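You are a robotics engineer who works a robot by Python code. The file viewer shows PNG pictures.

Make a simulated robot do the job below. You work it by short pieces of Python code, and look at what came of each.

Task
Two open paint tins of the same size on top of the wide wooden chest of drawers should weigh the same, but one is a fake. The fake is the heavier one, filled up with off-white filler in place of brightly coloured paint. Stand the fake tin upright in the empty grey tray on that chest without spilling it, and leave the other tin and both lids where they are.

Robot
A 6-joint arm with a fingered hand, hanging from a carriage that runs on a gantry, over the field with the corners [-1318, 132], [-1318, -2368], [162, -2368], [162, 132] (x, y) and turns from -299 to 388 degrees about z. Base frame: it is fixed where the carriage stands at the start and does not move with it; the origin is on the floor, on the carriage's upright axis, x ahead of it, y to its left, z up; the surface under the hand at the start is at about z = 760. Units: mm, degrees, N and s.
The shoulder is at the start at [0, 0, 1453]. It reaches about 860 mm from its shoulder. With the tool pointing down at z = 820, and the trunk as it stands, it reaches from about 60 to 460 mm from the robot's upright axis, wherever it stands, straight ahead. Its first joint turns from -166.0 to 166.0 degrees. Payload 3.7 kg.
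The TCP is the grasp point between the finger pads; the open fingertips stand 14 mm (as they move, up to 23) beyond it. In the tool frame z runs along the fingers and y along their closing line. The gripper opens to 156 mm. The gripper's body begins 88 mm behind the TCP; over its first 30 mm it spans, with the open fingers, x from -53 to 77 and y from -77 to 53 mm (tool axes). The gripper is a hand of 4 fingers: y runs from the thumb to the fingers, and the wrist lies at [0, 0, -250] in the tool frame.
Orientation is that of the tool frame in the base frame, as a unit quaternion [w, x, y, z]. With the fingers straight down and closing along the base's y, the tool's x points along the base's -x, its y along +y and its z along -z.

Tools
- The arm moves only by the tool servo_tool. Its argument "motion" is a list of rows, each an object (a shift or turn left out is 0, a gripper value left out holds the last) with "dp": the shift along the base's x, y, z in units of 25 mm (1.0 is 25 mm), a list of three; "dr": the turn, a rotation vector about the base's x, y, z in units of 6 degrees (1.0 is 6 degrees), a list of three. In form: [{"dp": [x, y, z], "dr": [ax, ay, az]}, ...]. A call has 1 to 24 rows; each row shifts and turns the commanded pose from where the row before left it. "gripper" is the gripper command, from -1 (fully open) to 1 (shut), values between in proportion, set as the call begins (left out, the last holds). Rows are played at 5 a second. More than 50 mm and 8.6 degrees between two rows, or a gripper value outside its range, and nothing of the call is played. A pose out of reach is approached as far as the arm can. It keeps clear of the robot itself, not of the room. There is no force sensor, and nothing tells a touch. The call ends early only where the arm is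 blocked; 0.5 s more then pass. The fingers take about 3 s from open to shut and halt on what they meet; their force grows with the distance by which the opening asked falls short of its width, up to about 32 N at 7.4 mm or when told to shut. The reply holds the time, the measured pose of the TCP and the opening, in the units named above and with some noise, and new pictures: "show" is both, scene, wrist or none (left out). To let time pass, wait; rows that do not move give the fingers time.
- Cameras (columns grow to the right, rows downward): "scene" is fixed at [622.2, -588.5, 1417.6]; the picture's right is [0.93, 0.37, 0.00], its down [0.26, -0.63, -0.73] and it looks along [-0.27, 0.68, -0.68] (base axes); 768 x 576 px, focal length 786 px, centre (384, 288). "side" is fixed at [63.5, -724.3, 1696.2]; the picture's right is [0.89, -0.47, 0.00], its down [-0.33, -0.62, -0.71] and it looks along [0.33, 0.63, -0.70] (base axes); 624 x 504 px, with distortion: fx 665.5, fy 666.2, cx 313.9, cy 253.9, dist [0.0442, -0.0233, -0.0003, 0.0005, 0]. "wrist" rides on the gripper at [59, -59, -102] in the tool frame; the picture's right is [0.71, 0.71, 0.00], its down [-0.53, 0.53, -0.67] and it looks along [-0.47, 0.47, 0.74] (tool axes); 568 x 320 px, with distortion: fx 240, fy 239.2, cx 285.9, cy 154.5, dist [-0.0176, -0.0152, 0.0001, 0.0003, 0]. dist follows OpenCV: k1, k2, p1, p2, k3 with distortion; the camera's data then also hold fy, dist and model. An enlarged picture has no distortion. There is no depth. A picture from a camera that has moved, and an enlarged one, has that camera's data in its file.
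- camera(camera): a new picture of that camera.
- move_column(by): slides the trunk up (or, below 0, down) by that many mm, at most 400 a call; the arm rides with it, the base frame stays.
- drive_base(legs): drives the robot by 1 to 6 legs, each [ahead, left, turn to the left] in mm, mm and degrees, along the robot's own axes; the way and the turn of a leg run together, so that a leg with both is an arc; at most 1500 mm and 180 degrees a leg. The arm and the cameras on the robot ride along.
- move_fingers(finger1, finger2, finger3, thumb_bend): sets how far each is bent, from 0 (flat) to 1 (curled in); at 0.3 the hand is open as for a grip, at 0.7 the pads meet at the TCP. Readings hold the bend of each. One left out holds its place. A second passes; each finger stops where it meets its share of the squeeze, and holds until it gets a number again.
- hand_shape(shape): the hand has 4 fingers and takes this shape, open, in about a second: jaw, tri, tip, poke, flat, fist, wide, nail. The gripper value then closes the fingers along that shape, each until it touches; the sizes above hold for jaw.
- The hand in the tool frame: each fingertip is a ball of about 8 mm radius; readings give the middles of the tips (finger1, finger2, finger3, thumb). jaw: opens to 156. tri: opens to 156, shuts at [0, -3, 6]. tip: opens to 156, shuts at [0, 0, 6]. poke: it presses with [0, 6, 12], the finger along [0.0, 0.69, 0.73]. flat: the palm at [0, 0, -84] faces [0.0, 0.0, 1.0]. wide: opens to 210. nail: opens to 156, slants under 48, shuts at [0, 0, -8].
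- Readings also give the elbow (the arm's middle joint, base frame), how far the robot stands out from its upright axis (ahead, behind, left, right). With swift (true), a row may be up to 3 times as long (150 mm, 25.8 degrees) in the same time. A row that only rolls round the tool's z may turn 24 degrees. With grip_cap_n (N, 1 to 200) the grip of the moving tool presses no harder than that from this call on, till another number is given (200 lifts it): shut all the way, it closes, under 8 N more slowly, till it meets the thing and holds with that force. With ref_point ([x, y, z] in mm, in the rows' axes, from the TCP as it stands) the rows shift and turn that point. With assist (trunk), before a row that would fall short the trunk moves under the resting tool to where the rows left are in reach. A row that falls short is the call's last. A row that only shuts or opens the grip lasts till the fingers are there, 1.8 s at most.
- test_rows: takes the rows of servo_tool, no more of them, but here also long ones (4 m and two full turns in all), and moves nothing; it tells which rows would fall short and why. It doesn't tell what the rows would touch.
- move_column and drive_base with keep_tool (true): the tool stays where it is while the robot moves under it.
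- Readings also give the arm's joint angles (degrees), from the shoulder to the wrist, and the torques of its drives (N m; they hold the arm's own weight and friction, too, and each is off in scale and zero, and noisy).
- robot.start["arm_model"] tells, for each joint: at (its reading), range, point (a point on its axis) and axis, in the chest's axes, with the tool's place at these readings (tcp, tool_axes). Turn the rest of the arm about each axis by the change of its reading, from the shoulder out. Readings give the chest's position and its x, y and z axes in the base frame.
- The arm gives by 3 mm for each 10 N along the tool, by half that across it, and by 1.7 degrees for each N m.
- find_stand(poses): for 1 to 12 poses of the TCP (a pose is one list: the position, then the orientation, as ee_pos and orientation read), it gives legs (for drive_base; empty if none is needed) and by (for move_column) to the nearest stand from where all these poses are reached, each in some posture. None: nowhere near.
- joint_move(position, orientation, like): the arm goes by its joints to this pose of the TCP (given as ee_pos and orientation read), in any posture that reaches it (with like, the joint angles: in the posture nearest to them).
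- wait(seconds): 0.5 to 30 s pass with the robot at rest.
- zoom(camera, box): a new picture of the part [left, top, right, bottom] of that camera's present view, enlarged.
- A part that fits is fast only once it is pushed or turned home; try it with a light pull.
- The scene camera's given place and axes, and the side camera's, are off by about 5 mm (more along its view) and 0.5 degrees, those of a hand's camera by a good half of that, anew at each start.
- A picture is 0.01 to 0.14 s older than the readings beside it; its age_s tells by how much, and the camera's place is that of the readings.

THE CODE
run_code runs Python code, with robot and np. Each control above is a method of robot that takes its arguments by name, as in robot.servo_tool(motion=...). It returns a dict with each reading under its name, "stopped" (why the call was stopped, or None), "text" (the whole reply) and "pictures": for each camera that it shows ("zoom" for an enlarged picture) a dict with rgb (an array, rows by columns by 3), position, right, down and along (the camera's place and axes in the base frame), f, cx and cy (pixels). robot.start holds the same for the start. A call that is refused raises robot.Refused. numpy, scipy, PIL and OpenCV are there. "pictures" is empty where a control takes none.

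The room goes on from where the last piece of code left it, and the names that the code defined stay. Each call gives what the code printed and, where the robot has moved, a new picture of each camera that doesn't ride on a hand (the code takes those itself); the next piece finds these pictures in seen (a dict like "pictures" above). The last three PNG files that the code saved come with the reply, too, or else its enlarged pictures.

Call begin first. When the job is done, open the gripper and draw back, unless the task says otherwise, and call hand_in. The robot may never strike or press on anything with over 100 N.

Request:
begin()

```text
The code runs in /workdir/runs/start0.
time: 0.0
ee_pos: [466.9, 137.9, 1030.1]
orientation: [0.0, 0.0, 1.0, -0.001]
gripper_width: 156.0
shape: jaw
bend: [0.3, 0.3, 0.3, 0.3]
fingertips: [[86.9, 0.8, 6.0], [-0.2, 86.0, 5.9], [-86.7, 0.1, 6.1], [0.0, -85.9, 5.8]]
joint angles: [-16.5, 36.6, 0.0, 78.1, 0.0, -114.7, -73.5]
joint torques: [0.44, 13.48, 0.69, 4.85, -0.35, 0.03, 0.08]
elbow: [218.1, 66.4, 1202.2]
trunk travel left (down, up): [-520.0, 159.0]
robot x, y, heading: [1.5, -2.3, 0.1]
stands out: [561.0, 94.0, 233.0, 94.0]
chest position: [0.5, 1.0, 1452.9]
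chest axes: [[1.0, 0.0, 0.0], [0.0, 1.0, 0.0], [0.0, 0.0, 1.0]]
at 0 s; pictures: scene, side
```

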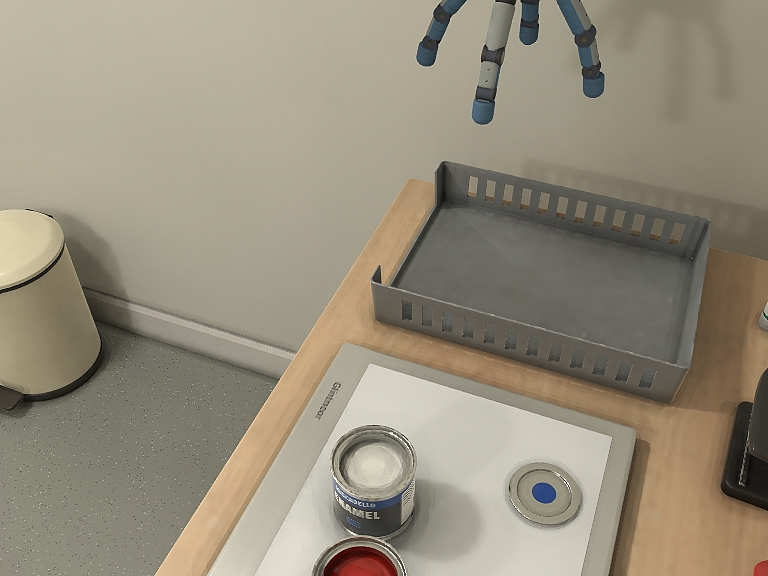

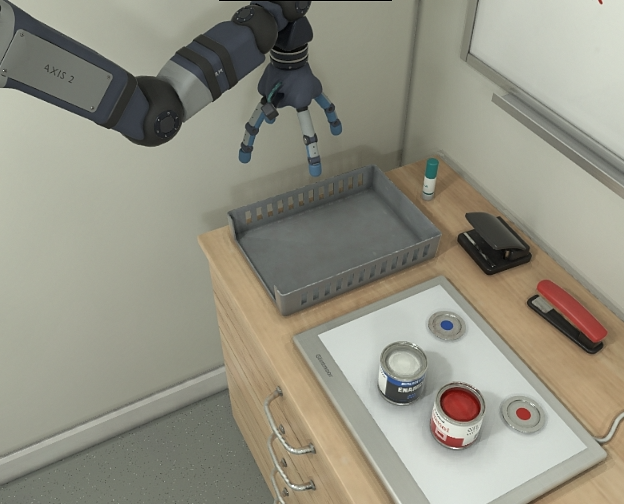

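```python
import json
print({k:(v if k!='pictures' else list(v)) for k,v in robot.start.items() if k!='text'})
from PIL import Image
def save(p,n): Image.fromarray(p['rgb'].astype('uint8')).save(n)
z1=robot.zoom(camera='side',box=[350,310,530,470])['pictures']['zoom']
z2=robot.zoom(camera='scene',box=[280,400,480,576])['pictures']['zoom']
w=robot.camera(camera='wrist')['pictures']['wrist']
save(z1,'z1.png');save(z2,'z2.png');save(w,'w.png')
for p in (z1,z2,w): print({k:v for k,v in p.items() if k!='rgb'},p['rgb'].shape)
```

```text
{'stopped': None, 'time': 0.0, 'ee_pos': [466.9, 137.9, 1030.1], 'orientation': [0.0, 0.0, 1.0, -0.001], 'gripper_width': 156.0, 'shape': 'jaw', 'bend': [0.3, 0.3, 0.3, 0.3], 'fingertips': [[86.9, 0.8, 6.0], [-0.2, 86.0, 5.9], [-86.7, 0.1, 6.1], [0.0, -85.9, 5.8]], 'joint angles': [-16.5, 36.6, 0.0, 78.1, 0.0, -114.7, -73.5], 'joint torques': [0.44, 13.48, 0.69, 4.85, -0.35, 0.03, 0.08], 'elbow': [218.1, 66.4, 1202.2], 'trunk travel left (down, up)': [-520.0, 159.0], 'robot x, y, heading': [1.5, -2.3, 0.1], 'stands out': [561.0, 94.0, 233.0, 94.0], 'chest position': [0.5, 1.0, 1452.9], 'chest axes': [[1.0, 0.0, 0.0], [0.0, 1.0, 0.0], [0.0, 0.0, 1.0]], 'pictures': ['scene', 'wrist', 'side'], 'arm_model': {'at': [-16.53, 36.65, 0.0, 78.07, 0.01, -114.72, -73.48], 'range': [[-164.0, 164.0], [-66.0, 124.0], [0.0, 0.0], [2.0, 147.0], [-84.0, 84.0], [-115.0, 115.0], [-172.0, 172.0]], 'point': [[0.0, 0.0, 98.4], [0.0, 0.0, 0.0], [58.3, 17.3, -81.7], [221.2, 65.7, -251.3], [402.9, 119.6, -202.7], [466.6, 138.5, -172.2], [466.6, 138.5, -242.2]], 'axis': [[0.0, 0.0, -1.0], [0.2845, -0.9587, 0.0], [0.0, 0.0, 0.0], [0.2845, -0.9587, 0.0], [0.4009, 0.119, -0.9084], [0.2844, -0.9587, -0.0001], [0.0, 0.0001, -1.0]], 'slides': [False, False, False, False, False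, False, False], 'tcp': [466.6, 138.5, -422.5], 'tool_axes': [[-1.0, 0.0, 0.0], [0.0, 1.0, 0.0001], [0.0, 0.0001, -1.0]]}}
{'position': array([  63.5, -724.3, 1696.2]), 'right': array([ 0.8852, -0.4653,  0.    ]), 'down': array([-0.3253, -0.6189, -0.715 ]), 'along': array([ 0.3327,  0.6329, -0.6991]), 'f': 2103.9, 'cx': -84.6, 'cy': -176.5, 'age_s': 0.049} (503, 624, 3)
{'position': array([ 622.2, -588.5, 1417.6]), 'right': array([0.9279, 0.3727, 0.    ]), 'down': array([ 0.255 , -0.6348, -0.7294]), 'along': array([-0.2718,  0.6768, -0.6841]), 'f': 2573.4, 'cx': 397.1, 'cy': -366.5, 'age_s': 0.057} (576, 768, 3)
{'position': array([ 407.7,   78.2, 1132. ]), 'right': array([-7.071e-01,  7.071e-01,  5.000e-04]), 'down': array([0.5268, 0.5264, 0.6674]), 'along': array([ 0.4716,  0.4722, -0.7447]), 'f': 240.0, 'cx': 285.9, 'cy': 154.5, 'fy': 239.2, 'dist': array([-0.0176, -0.0152,  0.0001,  0.0003,  0.    ]), 'model': 'radial', 'age_s': 0.053} (320, 568, 3)
at 0 s; pictures: z1.png, z2.png, w.png
```

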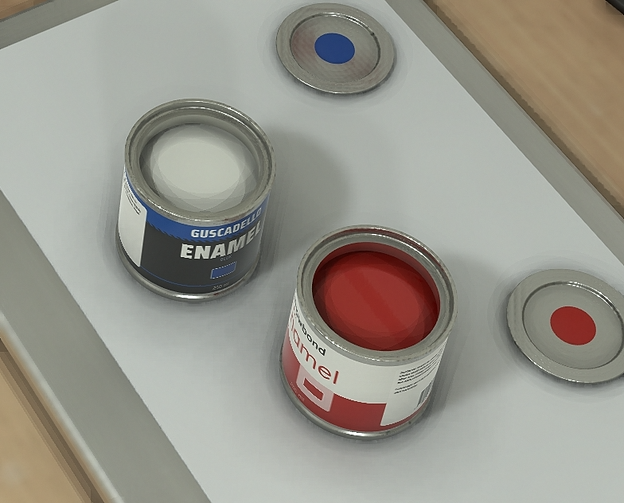

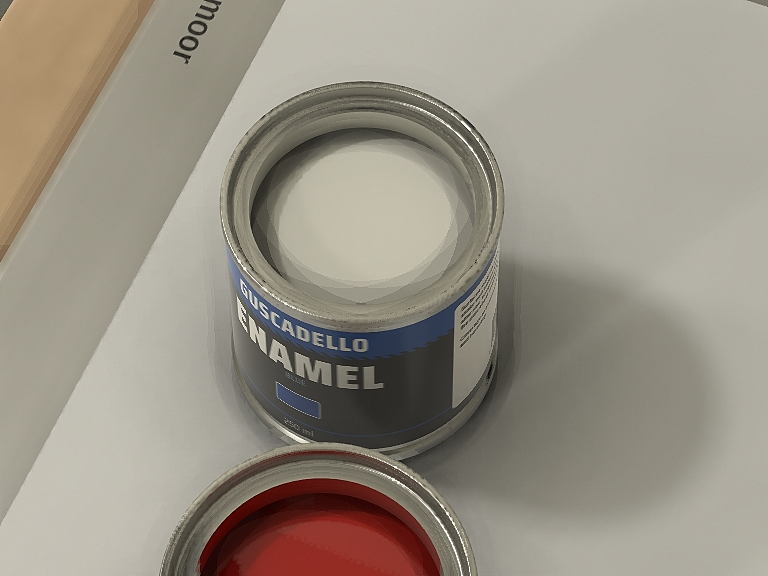

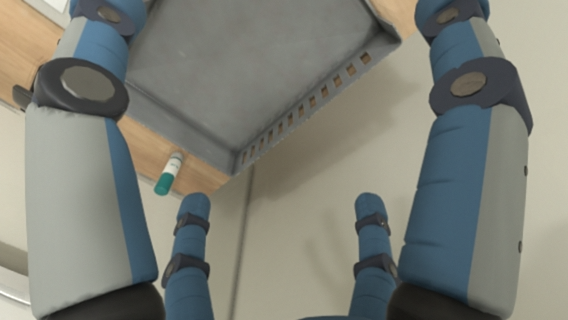

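```python
import cv2
def ray(p,u,v):
    if 'dist' in p and p['dist'] is not None:
        K=np.array([[p['f'],0,p['cx']],[0,p.get('fy',p['f']),p['cy']],[0,0,1]])
        x,y=cv2.undistortPoints(np.array([[[u,v]]],float),K,np.array(p['dist'],float))[0,0]
    else:
        x,y=(u-p['cx'])/p['f'],(v-p['cy'])/p['f']
    d=np.array(p['along'])+x*np.array(p['right'])+y*np.array(p['down'])
    return np.array(p['position'],float),d/np.linalg.norm(d)
def tri(*rs):
    A=np.zeros((3,3));b=np.zeros(3)
    for o,d in rs:
        M=np.eye(3)-np.outer(d,d);A+=M;b+=M@o
    X=np.linalg.solve(A,b)
    return X.round(1),[round(float(np.linalg.norm(np.cross(X-o,d))),1) for o,d in rs]
def onz(p,u,v,z):
    o,d=ray(p,u,v);return o+d*(z-o[2])/d[2]
def proj(p,X):
    X=np.atleast_2d(np.array(X,float))-np.array(p['position'])
    c=np.stack([X@np.array(p['right']),X@np.array(p['down']),X@np.array(p['along'])],1)
    K=np.array([[p['f'],0,p['cx']],[0,p.get('fy',p['f']),p['cy']],[0,0,1]])
    dist=np.array(p['dist'],float) if p.get('dist') is not None else np.zeros(5)
    return cv2.projectPoints(c,np.zeros(3),np.zeros(3),K,dist)[0][:,0]
S=robot.start['pictures']['scene'];D=robot.start['pictures']['side']
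print('blue top',tri(ray(z1,199,161),ray(z2,362,207)))
print('lid blue',tri(ray(z1,335,48),ray(S,544,492)))
print('board corner',tri(ray(D,294,337),ray(S,344,343)), tri(ray(D,443,277),ray(S,637,429)))
print('chest corner',tri(ray(D,197,236),ray(S,411,179)))
print('tray top corners',tri(ray(D,229,211),ray(S,442,161)),tri(ray(D,373,166),ray(S,712,219)),tri(ray(D,440,234),ray(S,689,369)),tri(ray(D,281,295),ray(S,372,281)))
print('tray bottom',tri(ray(D,283,315),ray(S,376,320)),tri(ray(D,436,256),ray(S,672,402)))
print('fingers',tri(ray(D,245,157),ray(S,426,57)),tri(ray(D,315,170),ray(S,483,115)),tri(ray(D,336,129),ray(S,593,88)))
z3=robot.zoom(camera='side',box=[210,150,460,330])['pictures']['zoom']
z4=robot.zoom(camera='scene',box=[350,140,730,420])['pictures']['zoom']
save(z3,'z3.png');save(z4,'z4.png')
```

```text
blue top (array([ 473.1, -241.6,  862.8]), [0.4, 0.4])
lid blue (array([ 610.3, -177. ,  803.8]), [1.4, 1.4])
board corner (array([367.6, -71.5, 795.6]), [1.6, 1.6]) (array([676.6, -73.8, 798.4]), [3.2, 3.2])
chest corner (array([317.1, 271.9, 771.2]), [1.1, 1.1])
tray top corners (array([375.9, 225.5, 847.5]), [1.0, 1.0]) (array([707.2, 230.3, 842.3]), [3.0, 3.0]) (array([709.7, -10.3, 837. ]), [0.1, 0.1]) (array([374.9,  -8.6, 836.1]), [0.6, 0.6])
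tray bottom (array([378.5,  -5.4, 775.5]), [0.7, 0.7]) (array([705.8, -13.5, 785.5]), [1.7, 1.7])
fingers (array([ 381.9,  126.9, 1038. ]), [0.8, 0.8]) (array([ 468.5,   42.3, 1036.7]), [1.5, 1.5]) (array([ 554. ,  126.3, 1038.9]), [1.4, 1.4])
at 0 s; pictures: z3.png, z4.png
```

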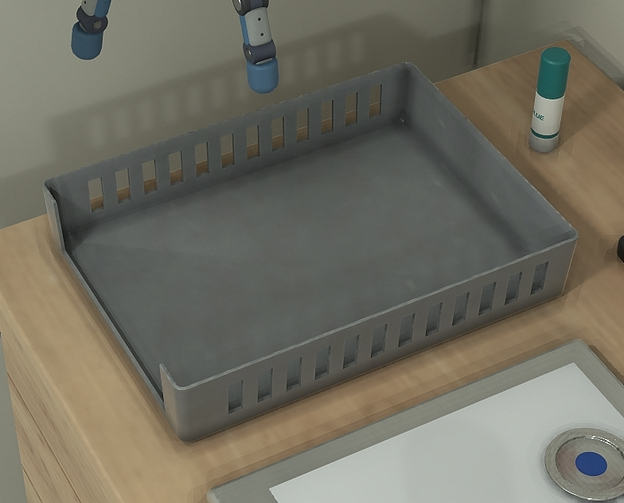

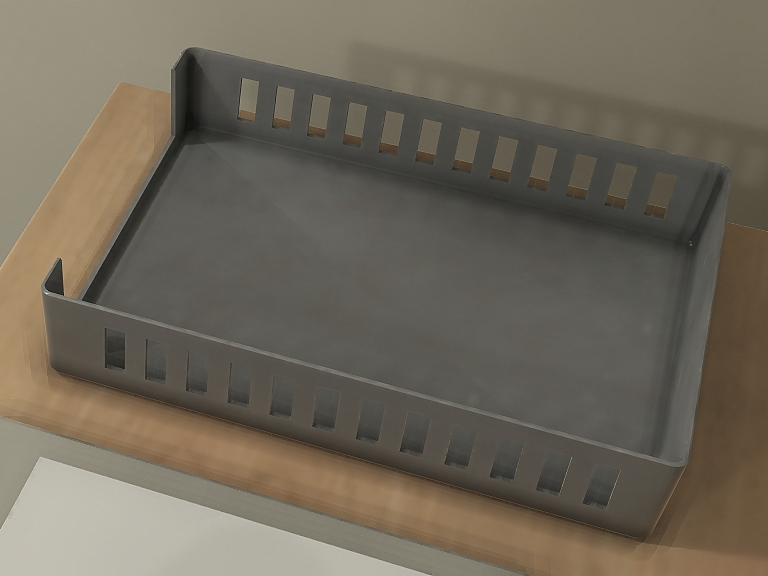

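```python
from scipy.spatial.transform import Rotation as Rot
from PIL import ImageDraw
def Rm(r):
    q=r['orientation'];return Rot.from_quat([q[1],q[2],q[3],q[0]]).as_matrix()
def tips(r): return np.array(r['ee_pos'])+np.array(r['fingertips'])@Rm(r).T
def overlay(p,pts,n,rad=2,scale=1):
    im=Image.fromarray(p['rgb'].astype('uint8'))
    if scale!=1: im=im.resize((im.width*scale,im.height*scale),Image.LANCZOS)
    d=ImageDraw.Draw(im)
    for u,v in proj(p,pts):
        u=(u+.5)*scale-.5;v=(v+.5)*scale-.5
        d.ellipse([u-rad,v-rad,u+rad,v+rad],outline=(255,0,255))
    im.save(n)
r0=robot.start
f1=robot.zoom(camera='side',box=[225,90,355,195])['pictures']['zoom']
f2=robot.zoom(camera='scene',box=[405,0,615,150])['pictures']['zoom']
overlay(f1,tips(r0),'a.png');overlay(f2,tips(r0),'b.png')
print(proj(f1,tips(r0)),proj(f2,tips(r0)),f1['f'],f2['f'])
for nm,pts in (('blue',[(124,160),(276,165),(199,99),(199,225)]),('red',[(295,293),(459,297),(377,225),(377,365)])):
    print(nm,[onz(z1,u,v,862.8).round(1) for u,v in pts])
```

```text
[[ 80.44874846 338.47978801]
 [203.75220145 154.10501717]
 [515.07893294 208.37043789]
 [414.57713065 401.15208236]] [[ 84.11131362 231.59757087]
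 [453.64672856 157.81312496]
 [687.16229172 346.63296175]
 [288.56424949 437.57327411]] 3197.8 2875.7
blue [array([ 441. , -224.6,  862.8]), array([ 504.8, -261.5,  862.8]), array([ 493.9, -210.1,  862.8]), array([ 452.4, -273.4,  862.8])]
red [array([ 471. , -325.5,  862.8]), array([ 536.6, -362.5,  862.8]), array([ 527.1, -312.7,  862.8]), array([ 481.7, -373.7,  862.8])]
at 0 s; pictures: a.png, b.png
```

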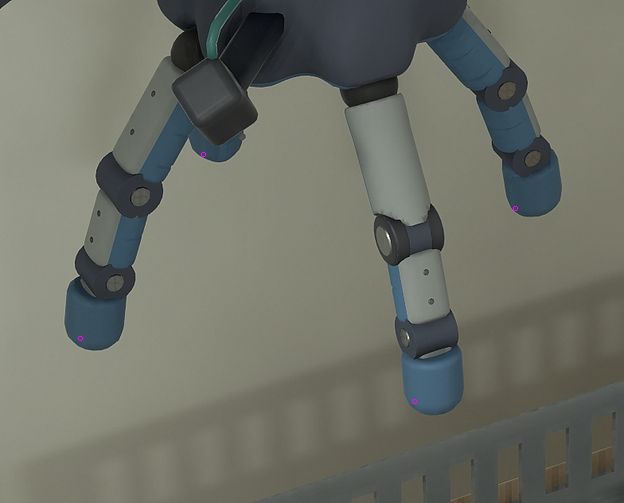

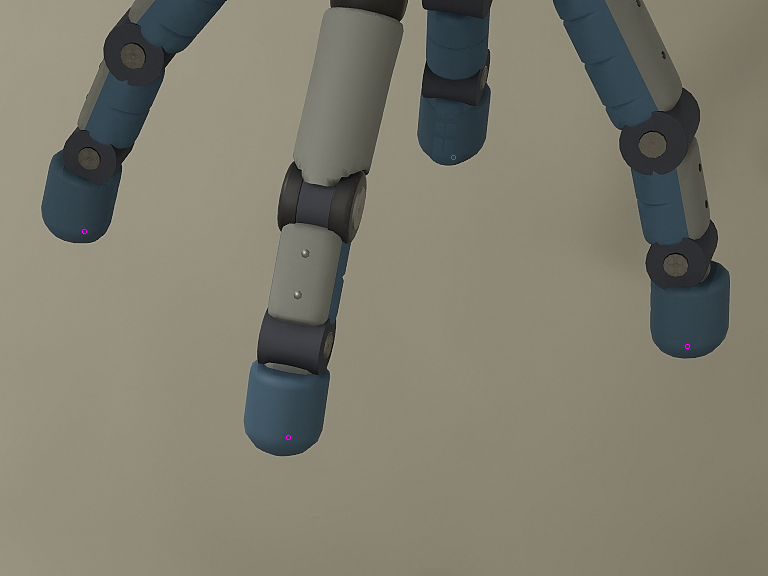

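```python
def brief(r):
    print({k:r.get(k) for k in ('stopped','time','ee_pos','orientation','gripper_width','bend','joint angles','joint torques','robot x, y, heading','trunk travel left (down, up)')})
r=robot.drive_base(legs=[[140,-60,0]]);brief(r)
p=np.array(r['ee_pos'])
t=robot.test_rows(motion=[{'dp':list((np.array([472,-237,990])-p)/25)},{'dp':[0,0,-7]},{'dp':[0,0,4]},{'dp':[2,14,0]},{'dp':[0,0,-5]}])
print(t['text'])
```

```text
{'stopped': None, 'time': 1.5, 'ee_pos': [606.1, 81.0, 1031.0], 'orientation': [0.0, -0.002, 1.0, -0.001], 'gripper_width': 156.0, 'bend': [0.3, 0.3, 0.3, 0.3], 'joint angles': [-16.5, 36.7, 0.0, 78.1, 0.0, -114.7, -73.5], 'joint torques': [0.29, 13.67, 0.06, 4.96, -0.38, 0.04, 0.17], 'robot x, y, heading': [139.2, -63.4, 0.3], 'trunk travel left (down, up)': [-520.0, 159.0]}
would fall short: row 1, 2 (row 1: joint 5 at its end (1 is at the shoulder); short by 336.0 mm and 0.0 degrees; another posture of the arm reaches the last pose; with assist the robot looks for a place from which the rows are in reach)
fingertips at the last pose, as now bent (base frame): [[435.0, 113.0, 784.0], [521.0, 199.0, 784.0], [607.0, 114.0, 784.0], [522.0, 27.0, 784.0]]
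at 2 s; pictures: scene, side
```

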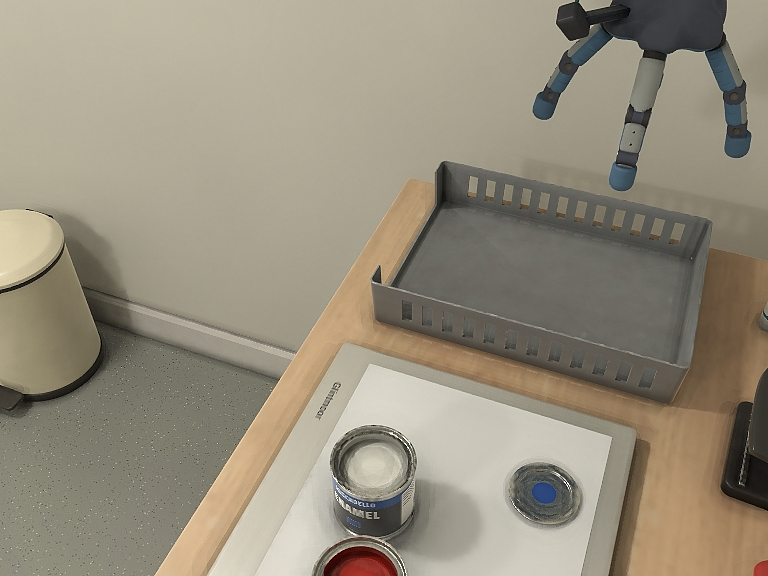

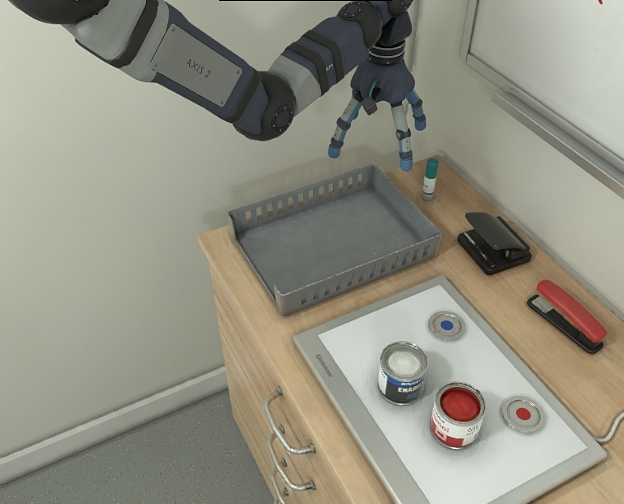

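```python
Rdown=np.diag([-1.,1,-1])
def Rz(a): return Rot.from_euler('z',a,degrees=True).as_matrix()
last=r
def rows_to(r,pos,R=None,step=25,astep=6,smooth=False):
    p=np.array(r['ee_pos']);dp=np.array(pos,float)-p
    rv=np.zeros(3) if R is None else np.degrees(Rot.from_matrix(R@Rm(r).T).as_rotvec())
    n=int(max(1,np.ceil(np.linalg.norm(dp)/step),np.ceil(np.linalg.norm(rv)/astep)))
    if smooth:
        n=min(24,max(3,int(np.ceil(n*1.6))));s=np.diff((1-np.cos(np.linspace(0,np.pi,n+1)))/2)
    else:
        n=min(n,24);s=np.ones(n)/n
    return [{'dp':list(dp*k/25),'dr':list(rv*k/6)} for k in s]
def go(pos,R=None,step=25,astep=6,smooth=False,**kw):
    global last
    rows=rows_to(last,pos,R,step,astep,smooth)
    t=robot.test_rows(motion=rows)['text']
    if 'would fall short' in t and 'row ' in t:
        print('NOT MOVED:',t);return None
    last=robot.servo_tool(motion=rows,**kw)
    print(last['stopped'],last['ee_pos'],last['orientation'],last['gripper_width'],last['joint angles'])
    return last
print(robot.test_rows(motion=rows_to(last,[580,60,945],Rdown))['text'])
go([580,60,945],Rdown)
wA=robot.camera(camera='wrist')['pictures']['wrist'];save(wA,'a.png')
go([472,-237,945],Rdown)
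wB=robot.camera(camera='wrist')['pictures']['wrist'];save(wB,'b.png')
```

```text
every row is in reach
fingertips at the last pose, as now bent (base frame): [[493.0, 60.0, 939.0], [579.0, 146.0, 939.0], [665.0, 60.0, 939.0], [579.0, -26.0, 938.0]]
None [581.2, 62.2, 942.3] [0.0, -0.002, 1.0, -0.001] 156.0 [-15.2, 27.9, 0.0, 74.7, 0.1, -102.7, -74.9]
None [471.2, -238.9, 945.8] [0.0, 0.003, 1.0, 0.003] 156.0 [28.8, 14.1, 0.0, 97.4, 0.8, -111.5, -119.1]
at 6 s; pictures: scene, side, a.png, b.png
```

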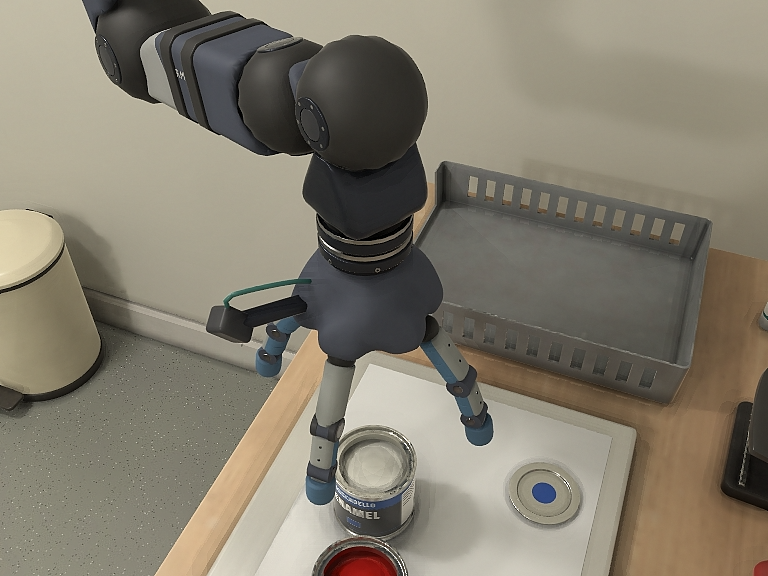

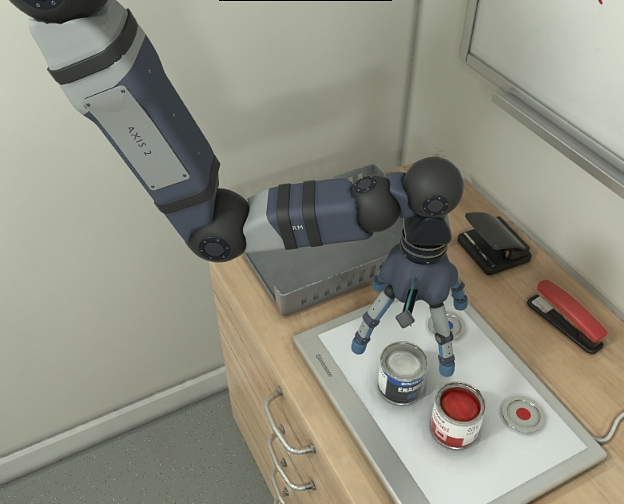

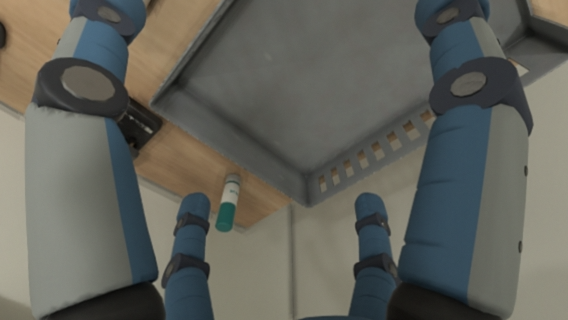

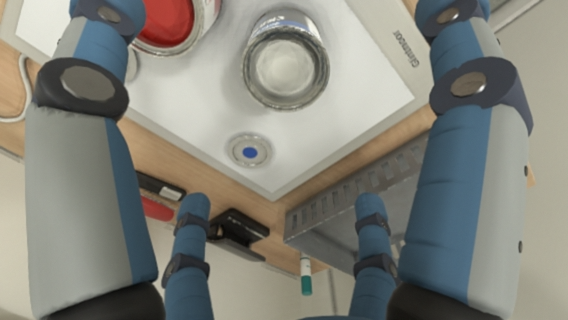

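```python
wz1=robot.zoom(camera='wrist',box=[205,0,365,120])['pictures']['zoom'];save(wz1,'a.png')
RG=Rz(-28)@Rdown
go([472,-237,915],RG)
robot.wait(seconds=0.5)
wC=robot.camera(camera='wrist')['pictures']['wrist'];save(wC,'c.png')
wz2=robot.zoom(camera='wrist',box=[195,10,375,150])['pictures']['zoom'];save(wz2,'b.png')
for p in (wz1,wz2): print({k:v for k,v in p.items() if k!='rgb'},p['rgb'].shape)
```

```text
None [471.9, -238.0, 917.0] [0.001, 0.24, 0.971, -0.001] 156.0 [28.5, 13.0, 0.0, 92.4, -0.5, -105.2, -90.0]
{'position': array([ 410.1, -299.1, 1046.3]), 'right': array([-0.7034,  0.7108,  0.0027]), 'down': array([0.5281, 0.5201, 0.6713]), 'along': array([ 0.4757,  0.4737, -0.7412]), 'f': 624.2, 'cx': 286.5, 'cy': 409.1, 'age_s': 0.026} (319, 568, 3)
{'position': array([ 392.2, -264.2, 1019.2]), 'right': array([-0.2976,  0.9547, -0.0027]), 'down': array([0.7087, 0.2229, 0.6693]), 'along': array([ 0.6396,  0.1973, -0.743 ]), 'f': 537.5, 'cx': 286.1, 'cy': 329.1, 'age_s': 0.038} (319, 568, 3)
at 8 s; pictures: scene, side, a.png, c.png, b.png
```

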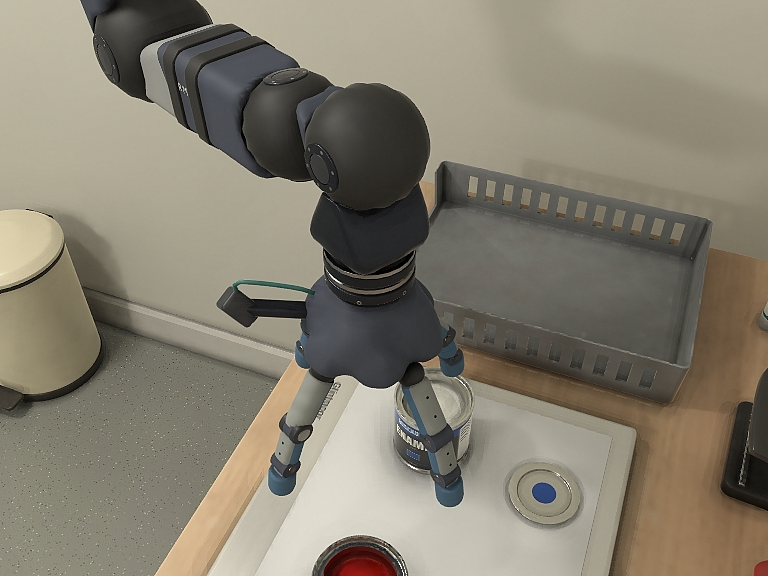

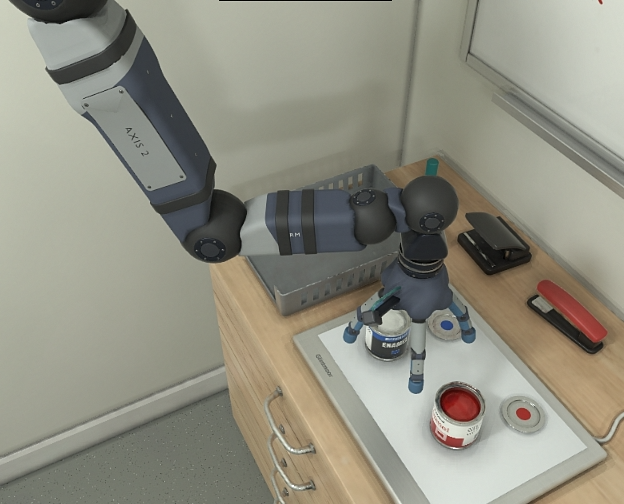

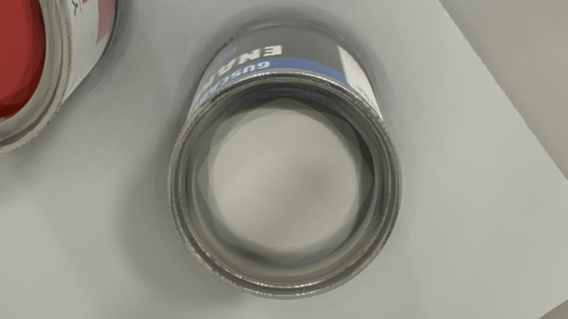

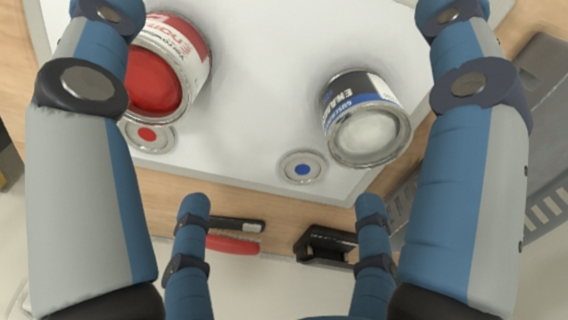

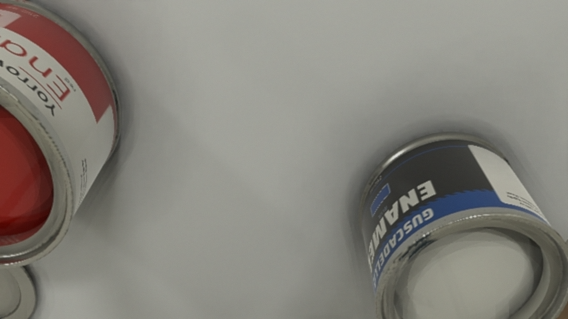

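```python
wz3=robot.zoom(camera='wrist',box=[285,50,445,180])['pictures']['zoom'];save(wz3,'a.png')
last=robot.wait(seconds=3);brief(last)
wz4=robot.zoom(camera='wrist',box=[285,50,445,180])['pictures']['zoom'];save(wz4,'b.png')
z5=robot.zoom(camera='scene',box=[330,340,570,520])['pictures']['zoom'];save(z5,'c.png')
print(tips(last))
```

```text
{'stopped': None, 'time': 10.8, 'ee_pos': [471.9, -237.8, 916.9], 'orientation': [0.002, 0.239, 0.971, -0.002], 'gripper_width': 156.0, 'bend': [0.3, 0.3, 0.3, 0.3], 'joint angles': [28.5, 13.0, 0.0, 92.4, -0.4, -105.2, -90.2], 'joint torques': [0.16, 9.21, 0.64, 4.69, -0.26, 0.06, 0.0], 'robot x, y, heading': [139.6, -63.6, 0.3], 'trunk travel left (down, up)': [-520.0, 159.0]}
[[ 395.31751933 -196.78633659  910.47714491]
 [ 512.01217857 -161.74718042  910.74924688]
 [ 548.75850516 -277.98222847  911.21944538]
 [ 432.04564537 -313.91370341  911.35161555]]
at 11 s; pictures: scene, side, a.png, b.png, c.png
```

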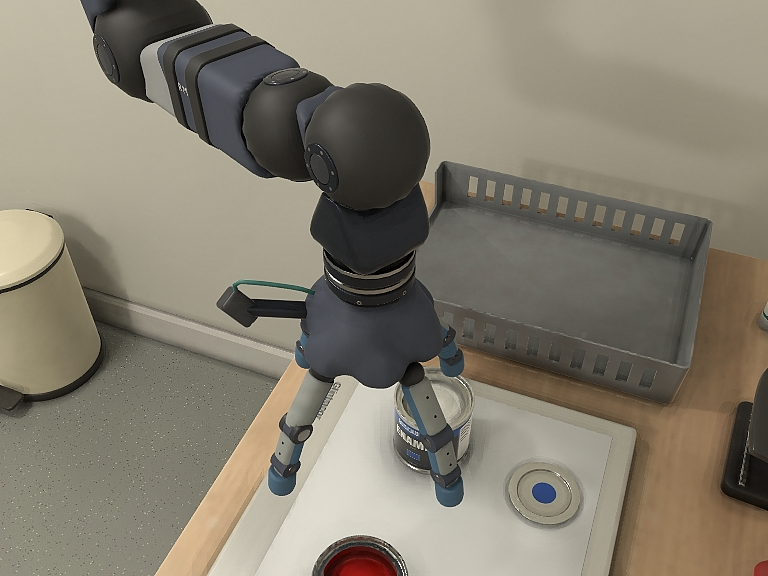

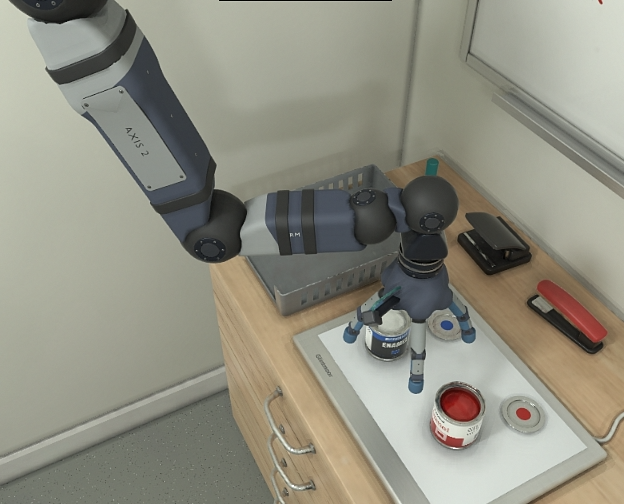

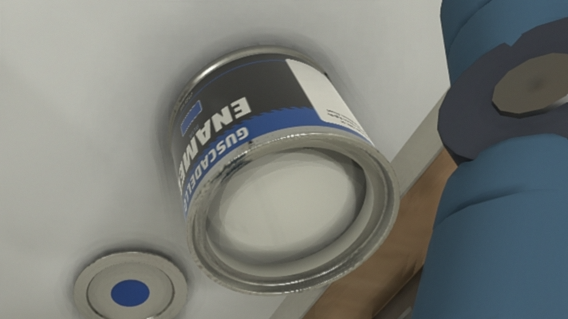

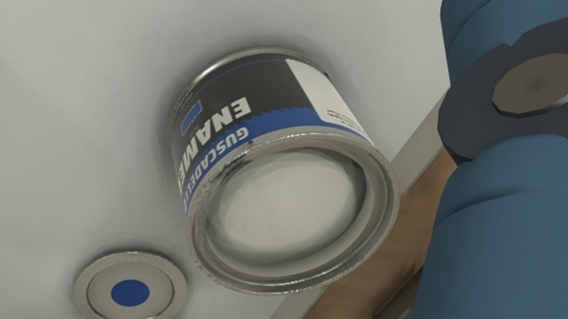

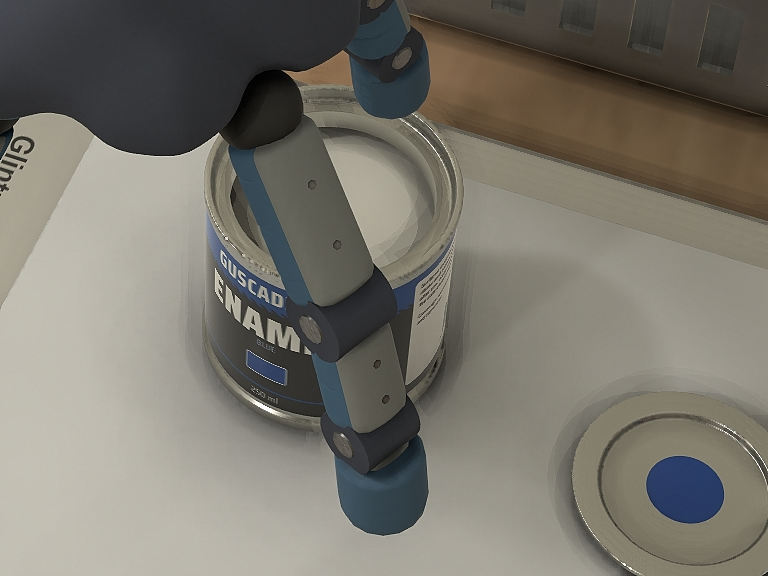

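```python
from scipy.optimize import least_squares
def fitc(p,pts,z):
    P=np.array([onz(p,u,v,z)[:2] for u,v in pts])
    f=lambda x:np.linalg.norm(P-x[:2],axis=1)-x[2]
    s=least_squares(f,[*P.mean(0),36]);return s.x.round(1),round(float(np.std(s.fun)),2)
p4=[(186,228),(199,266),(240,288),(280,295),(330,283),(380,250),(400,200),(390,165),(350,134),(300,127),(250,140),(205,180)]
p1=[(169,185),(190,255),(286,299),(375,258),(403,185),(380,120),(286,69),(195,115)]
p5=[(205,180),(225,125),(330,85),(420,113),(463,185),(440,255),(225,245)]
p2=[(220,205),(250,125),(362,82),(470,122),(505,205),(470,293),(362,333),(255,293)]
for z in (845,850,855,860,865):
    print(z,'old',fitc(wz1,p1,z),fitc(z2,p2,z),' new',fitc(wz4,p4,z),fitc(z5,p5,z))
c=fitc(wz4,p4,855)[0]
go([c[0],c[1],917],RG)
last=robot.wait(seconds=0.5)
wz5=robot.zoom(camera='wrist',box=[205,20,365,150])['pictures']['zoom'];save(wz5,'a.png')
wD=robot.camera(camera='wrist')['pictures']['wrist'];save(wD,'b.png')
```

```text
845 old (array([ 472.6, -237.1,   38.8]), 0.41) (array([ 467.7, -228.4,   38.6]), 0.66)  new (array([ 501.5, -149.8,   40.3]), 1.03) (array([ 493.3, -142.6,   38.1]), 0.45)
850 old (array([ 471. , -238.6,   37.8]), 0.4) (array([ 469.1, -231.6,   38.2]), 0.66)  new (array([ 498.3, -153.1,   39.1]), 1.0) (array([ 494.4, -146.5,   37.7]), 0.45)
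855 old (array([ 469.5, -240.2,   36.9]), 0.39) (array([ 470.4, -234.7,   37.9]), 0.65)  new (array([ 495.2, -156.3,   38. ]), 0.97) (array([ 495.5, -150.4,   37.4]), 0.44)
860 old (array([ 467.9, -241.7,   35.9]), 0.38) (array([ 471.8, -237.9,   37.6]), 0.65)  new (array([ 492.1, -159.6,   36.8]), 0.94) (array([ 496.7, -154.3,   37.1]), 0.44)
865 old (array([ 466.4, -243.3,   34.9]), 0.37) (array([ 473.1, -241. ,   37.2]), 0.64)  new (array([ 488.9, -162.9,   35.7]), 0.91) (array([ 497.8, -158.2,   36.7]), 0.43)
None [495.3, -155.6, 914.9] [0.0, 0.243, 0.97, 0.002] 156.0 [15.3, 11.8, 0.0, 93.9, 0.5, -105.8, -77.4]
at 12 s; pictures: scene, side, a.png, b.png
```

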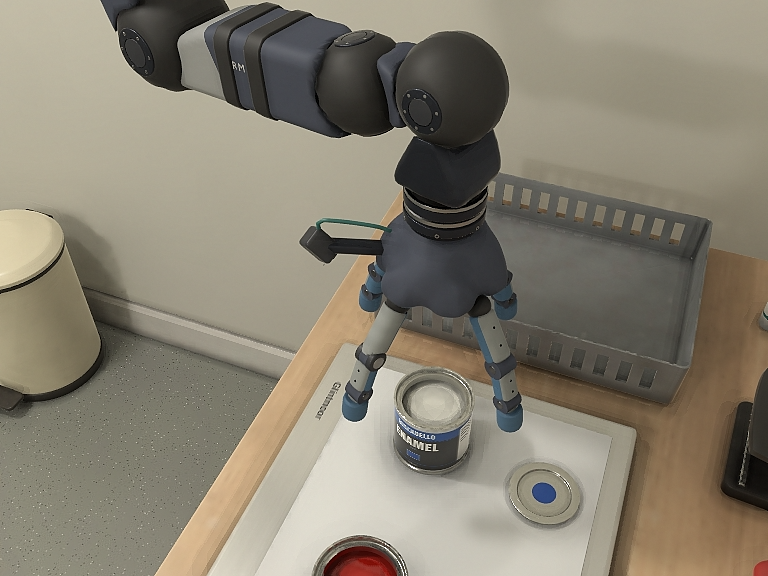

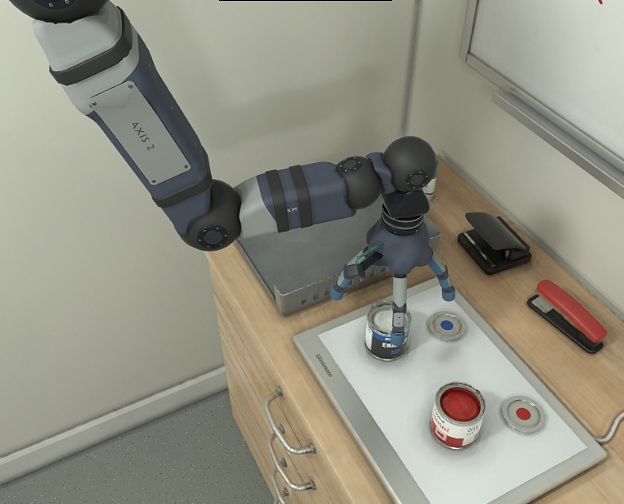

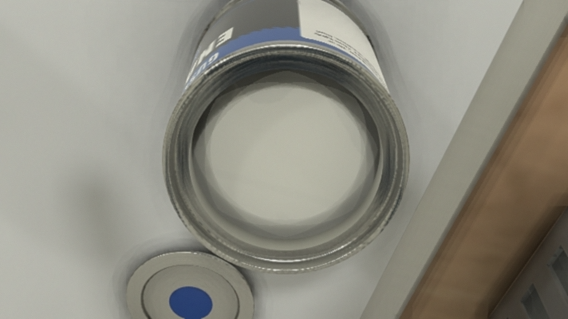

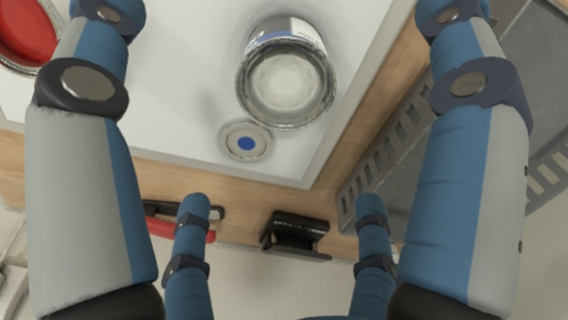

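```python
p6=[(163,160),(185,90),(286,41),(385,92),(410,160),(385,228),(286,273),(188,228)]
for z in (845,850,855,860,865):
    print(z,fitc(wz4,p4,z),fitc(wz5,p6,z))
print('lid dot',tri(ray(wz4,130,293),ray(wz5,190,303),ray(wB,249.5,152.5)))
print('lid dot',tri(ray(wC,302,169.5),ray(wD,246,143.5),ray(wB,249.5,152.5)))
print('lid dot+scene',tri(ray(wC,302,169.5),ray(wD,246,143.5),ray(wB,249.5,152.5),ray(S,544,492)))
print('board corner',tri(ray(wB,273,201),ray(wC,350,208),ray(wD,309,190)))
print('glue top',tri(ray(wA,224,228),ray(wB,307,293)))
z6=robot.zoom(camera='scene',box=[370,355,500,485])['pictures']['zoom']
th=np.linspace(0,2*np.pi,24,endpoint=False)
def circ(c,r,z): return np.stack([c[0]+r*np.cos(th),c[1]+r*np.sin(th),np.full_like(th,z)],1)
c6=fitc(z5,p5,855)[0]
overlay(z6,np.vstack([circ(c6,37.4,855),circ(c6,37.4,780)]),'a.png')
overlay(wz4,np.vstack([circ([495,-156],37.4,855),circ([495,-156],37.4,780)]),'b.png',scale=2)
```

```text
845 (array([ 501.5, -149.8,   40.3]), 1.03) (array([ 499.7, -154.4,   39.6]), 0.3)
850 (array([ 498.3, -153.1,   39.1]), 1.0) (array([ 497.3, -155.2,   38.5]), 0.29)
855 (array([ 495.2, -156.3,   38. ]), 0.97) (array([ 494.9, -155.9,   37.4]), 0.28)
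860 (array([ 492.1, -159.6,   36.8]), 0.94) (array([ 492.4, -156.7,   36.2]), 0.28)
865 (array([ 488.9, -162.9,   35.7]), 0.91) (array([ 490. , -157.4,   35.1]), 0.27)
lid dot (array([ 612.9, -172.1,  784.9]), [0.8, 0.2, 0.7])
lid dot (array([ 613.1, -172.3,  784.9]), [0.8, 0.3, 0.6])
lid dot+scene (array([ 609.1, -172.4,  790.8]), [1.9, 1.0, 2.8, 5.0])
board corner (array([683.6, -60.7, 777.3]), [1.7, 1.2, 0.6])
glue top (array([807.2, 162.3, 855.2]), [1.0, 1.0])
at 12 s; pictures: a.png, b.png
```

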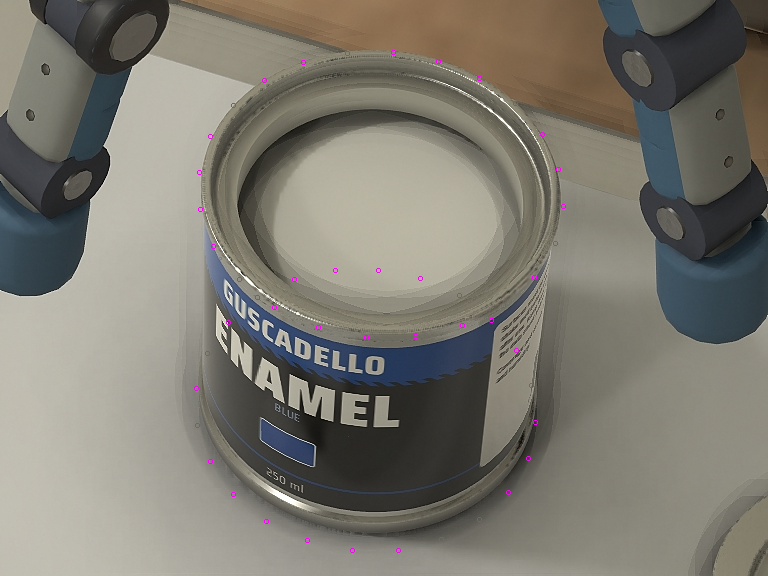

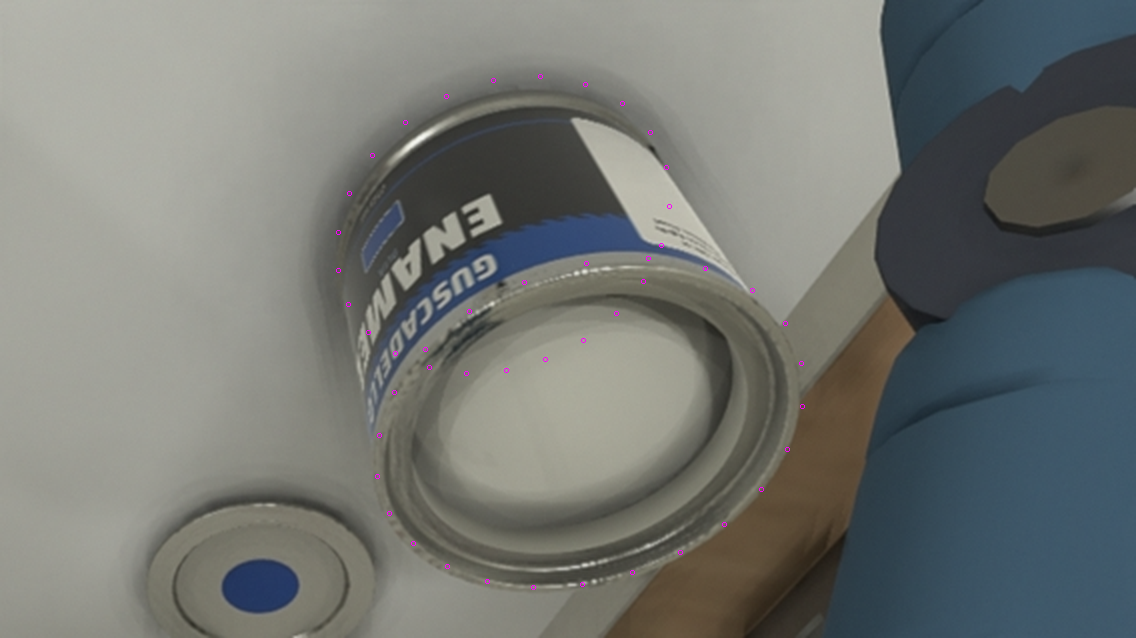

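```python
go([495.3,-155.8,875],RG,step=15)
wE=robot.camera(camera='wrist')['pictures']['wrist']
overlay(wE,circ([495.3,-155.8],37.5,854),'a.png',scale=2)
```

```text
None [493.9, -155.2, 876.9] [-0.005, 0.244, 0.97, 0.0] 156.0 [15.4, 11.4, 0.0, 86.0, -0.4, -97.9, -76.5]
at 13 s; pictures: scene, side, a.png
```

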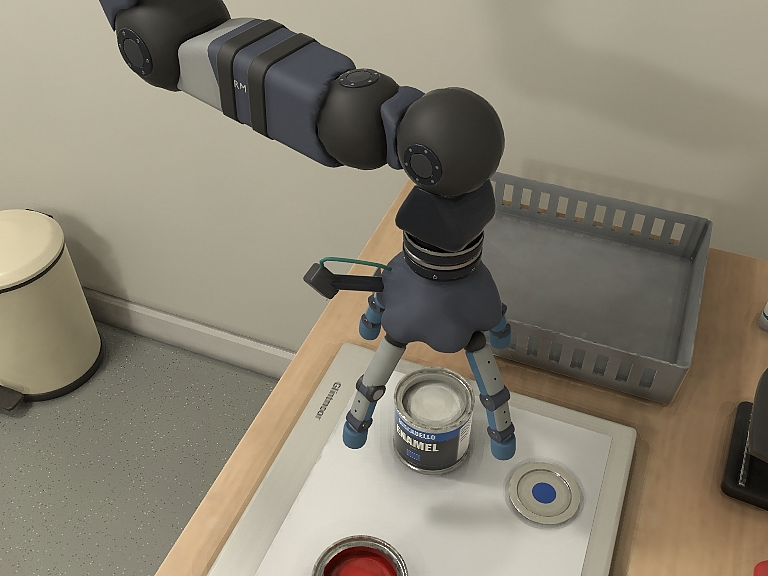

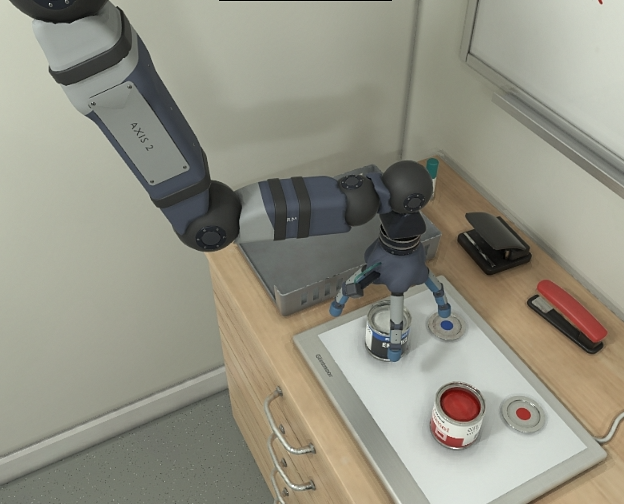

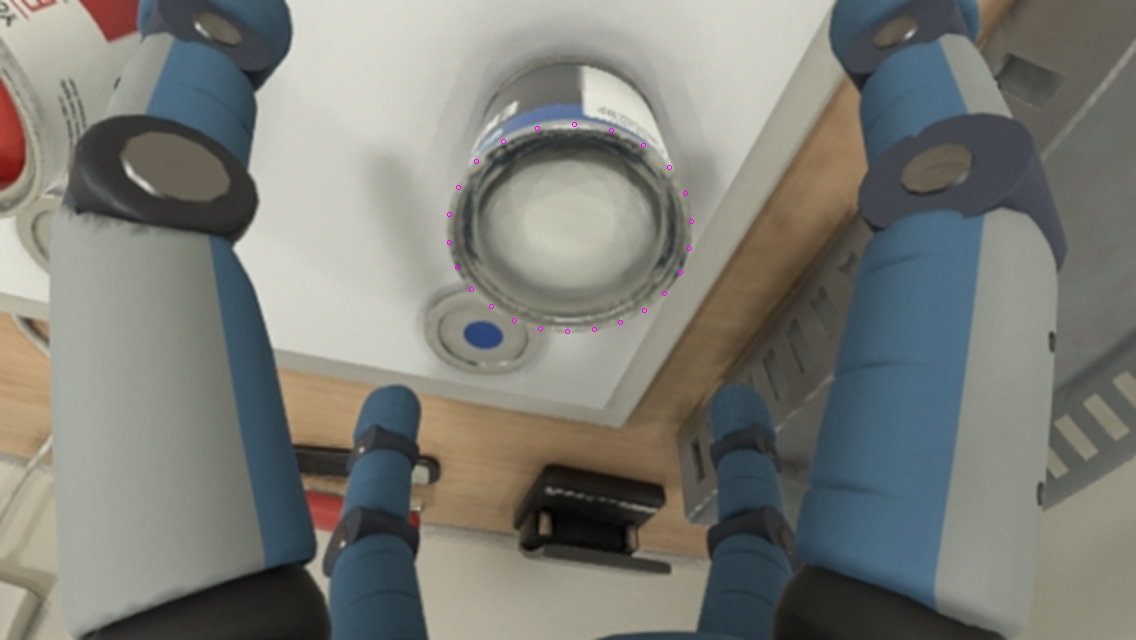

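```python
go([495.3,-155.8,833],RG,step=12)
go([495.3,-155.8,833],RG)
last=robot.servo_tool(motion=[{}]*5,gripper=-0.3);brief(last);print(last['fingertips'])
wE=robot.camera(camera='wrist')['pictures']['wrist']
overlay(wE,circ([495.3,-155.8],37.5,854),'a.png',scale=2)
save(robot.zoom(camera='scene',box=[340,320,540,500])['pictures']['zoom'],'b.png')
```

```text
None [495.4, -156.1, 831.0] [0.001, 0.244, 0.97, -0.001] 156.0 [14.9, 12.0, 0.0, 75.5, 2.1, -87.3, -78.7]
None [496.0, -156.0, 833.5] [0.001, 0.239, 0.971, -0.001] 156.0 [14.9, 11.9, 0.0, 76.1, 2.4, -87.8, -79.4]
{'stopped': None, 'time': 17.8, 'ee_pos': [496.0, -156.0, 833.5], 'orientation': [0.001, 0.239, 0.971, -0.002], 'gripper_width': 101.1, 'bend': [0.44, 0.44, 0.44, 0.44], 'joint angles': [14.9, 11.9, 0.0, 76.0, 2.4, -87.8, -79.3], 'joint torques': [0.43, 9.01, 0.34, 4.73, -0.27, 0.02, -0.03], 'robot x, y, heading': [139.6, -63.6, 0.3], 'trunk travel left (down, up)': [-520.0, 159.0]}
[[58.8, 0.3, 5.8], [0.1, 58.3, 5.9], [-58.7, 0.0, 5.7], [-0.2, -58.3, 6.4]]
at 18 s; pictures: scene, side, a.png, b.png
```

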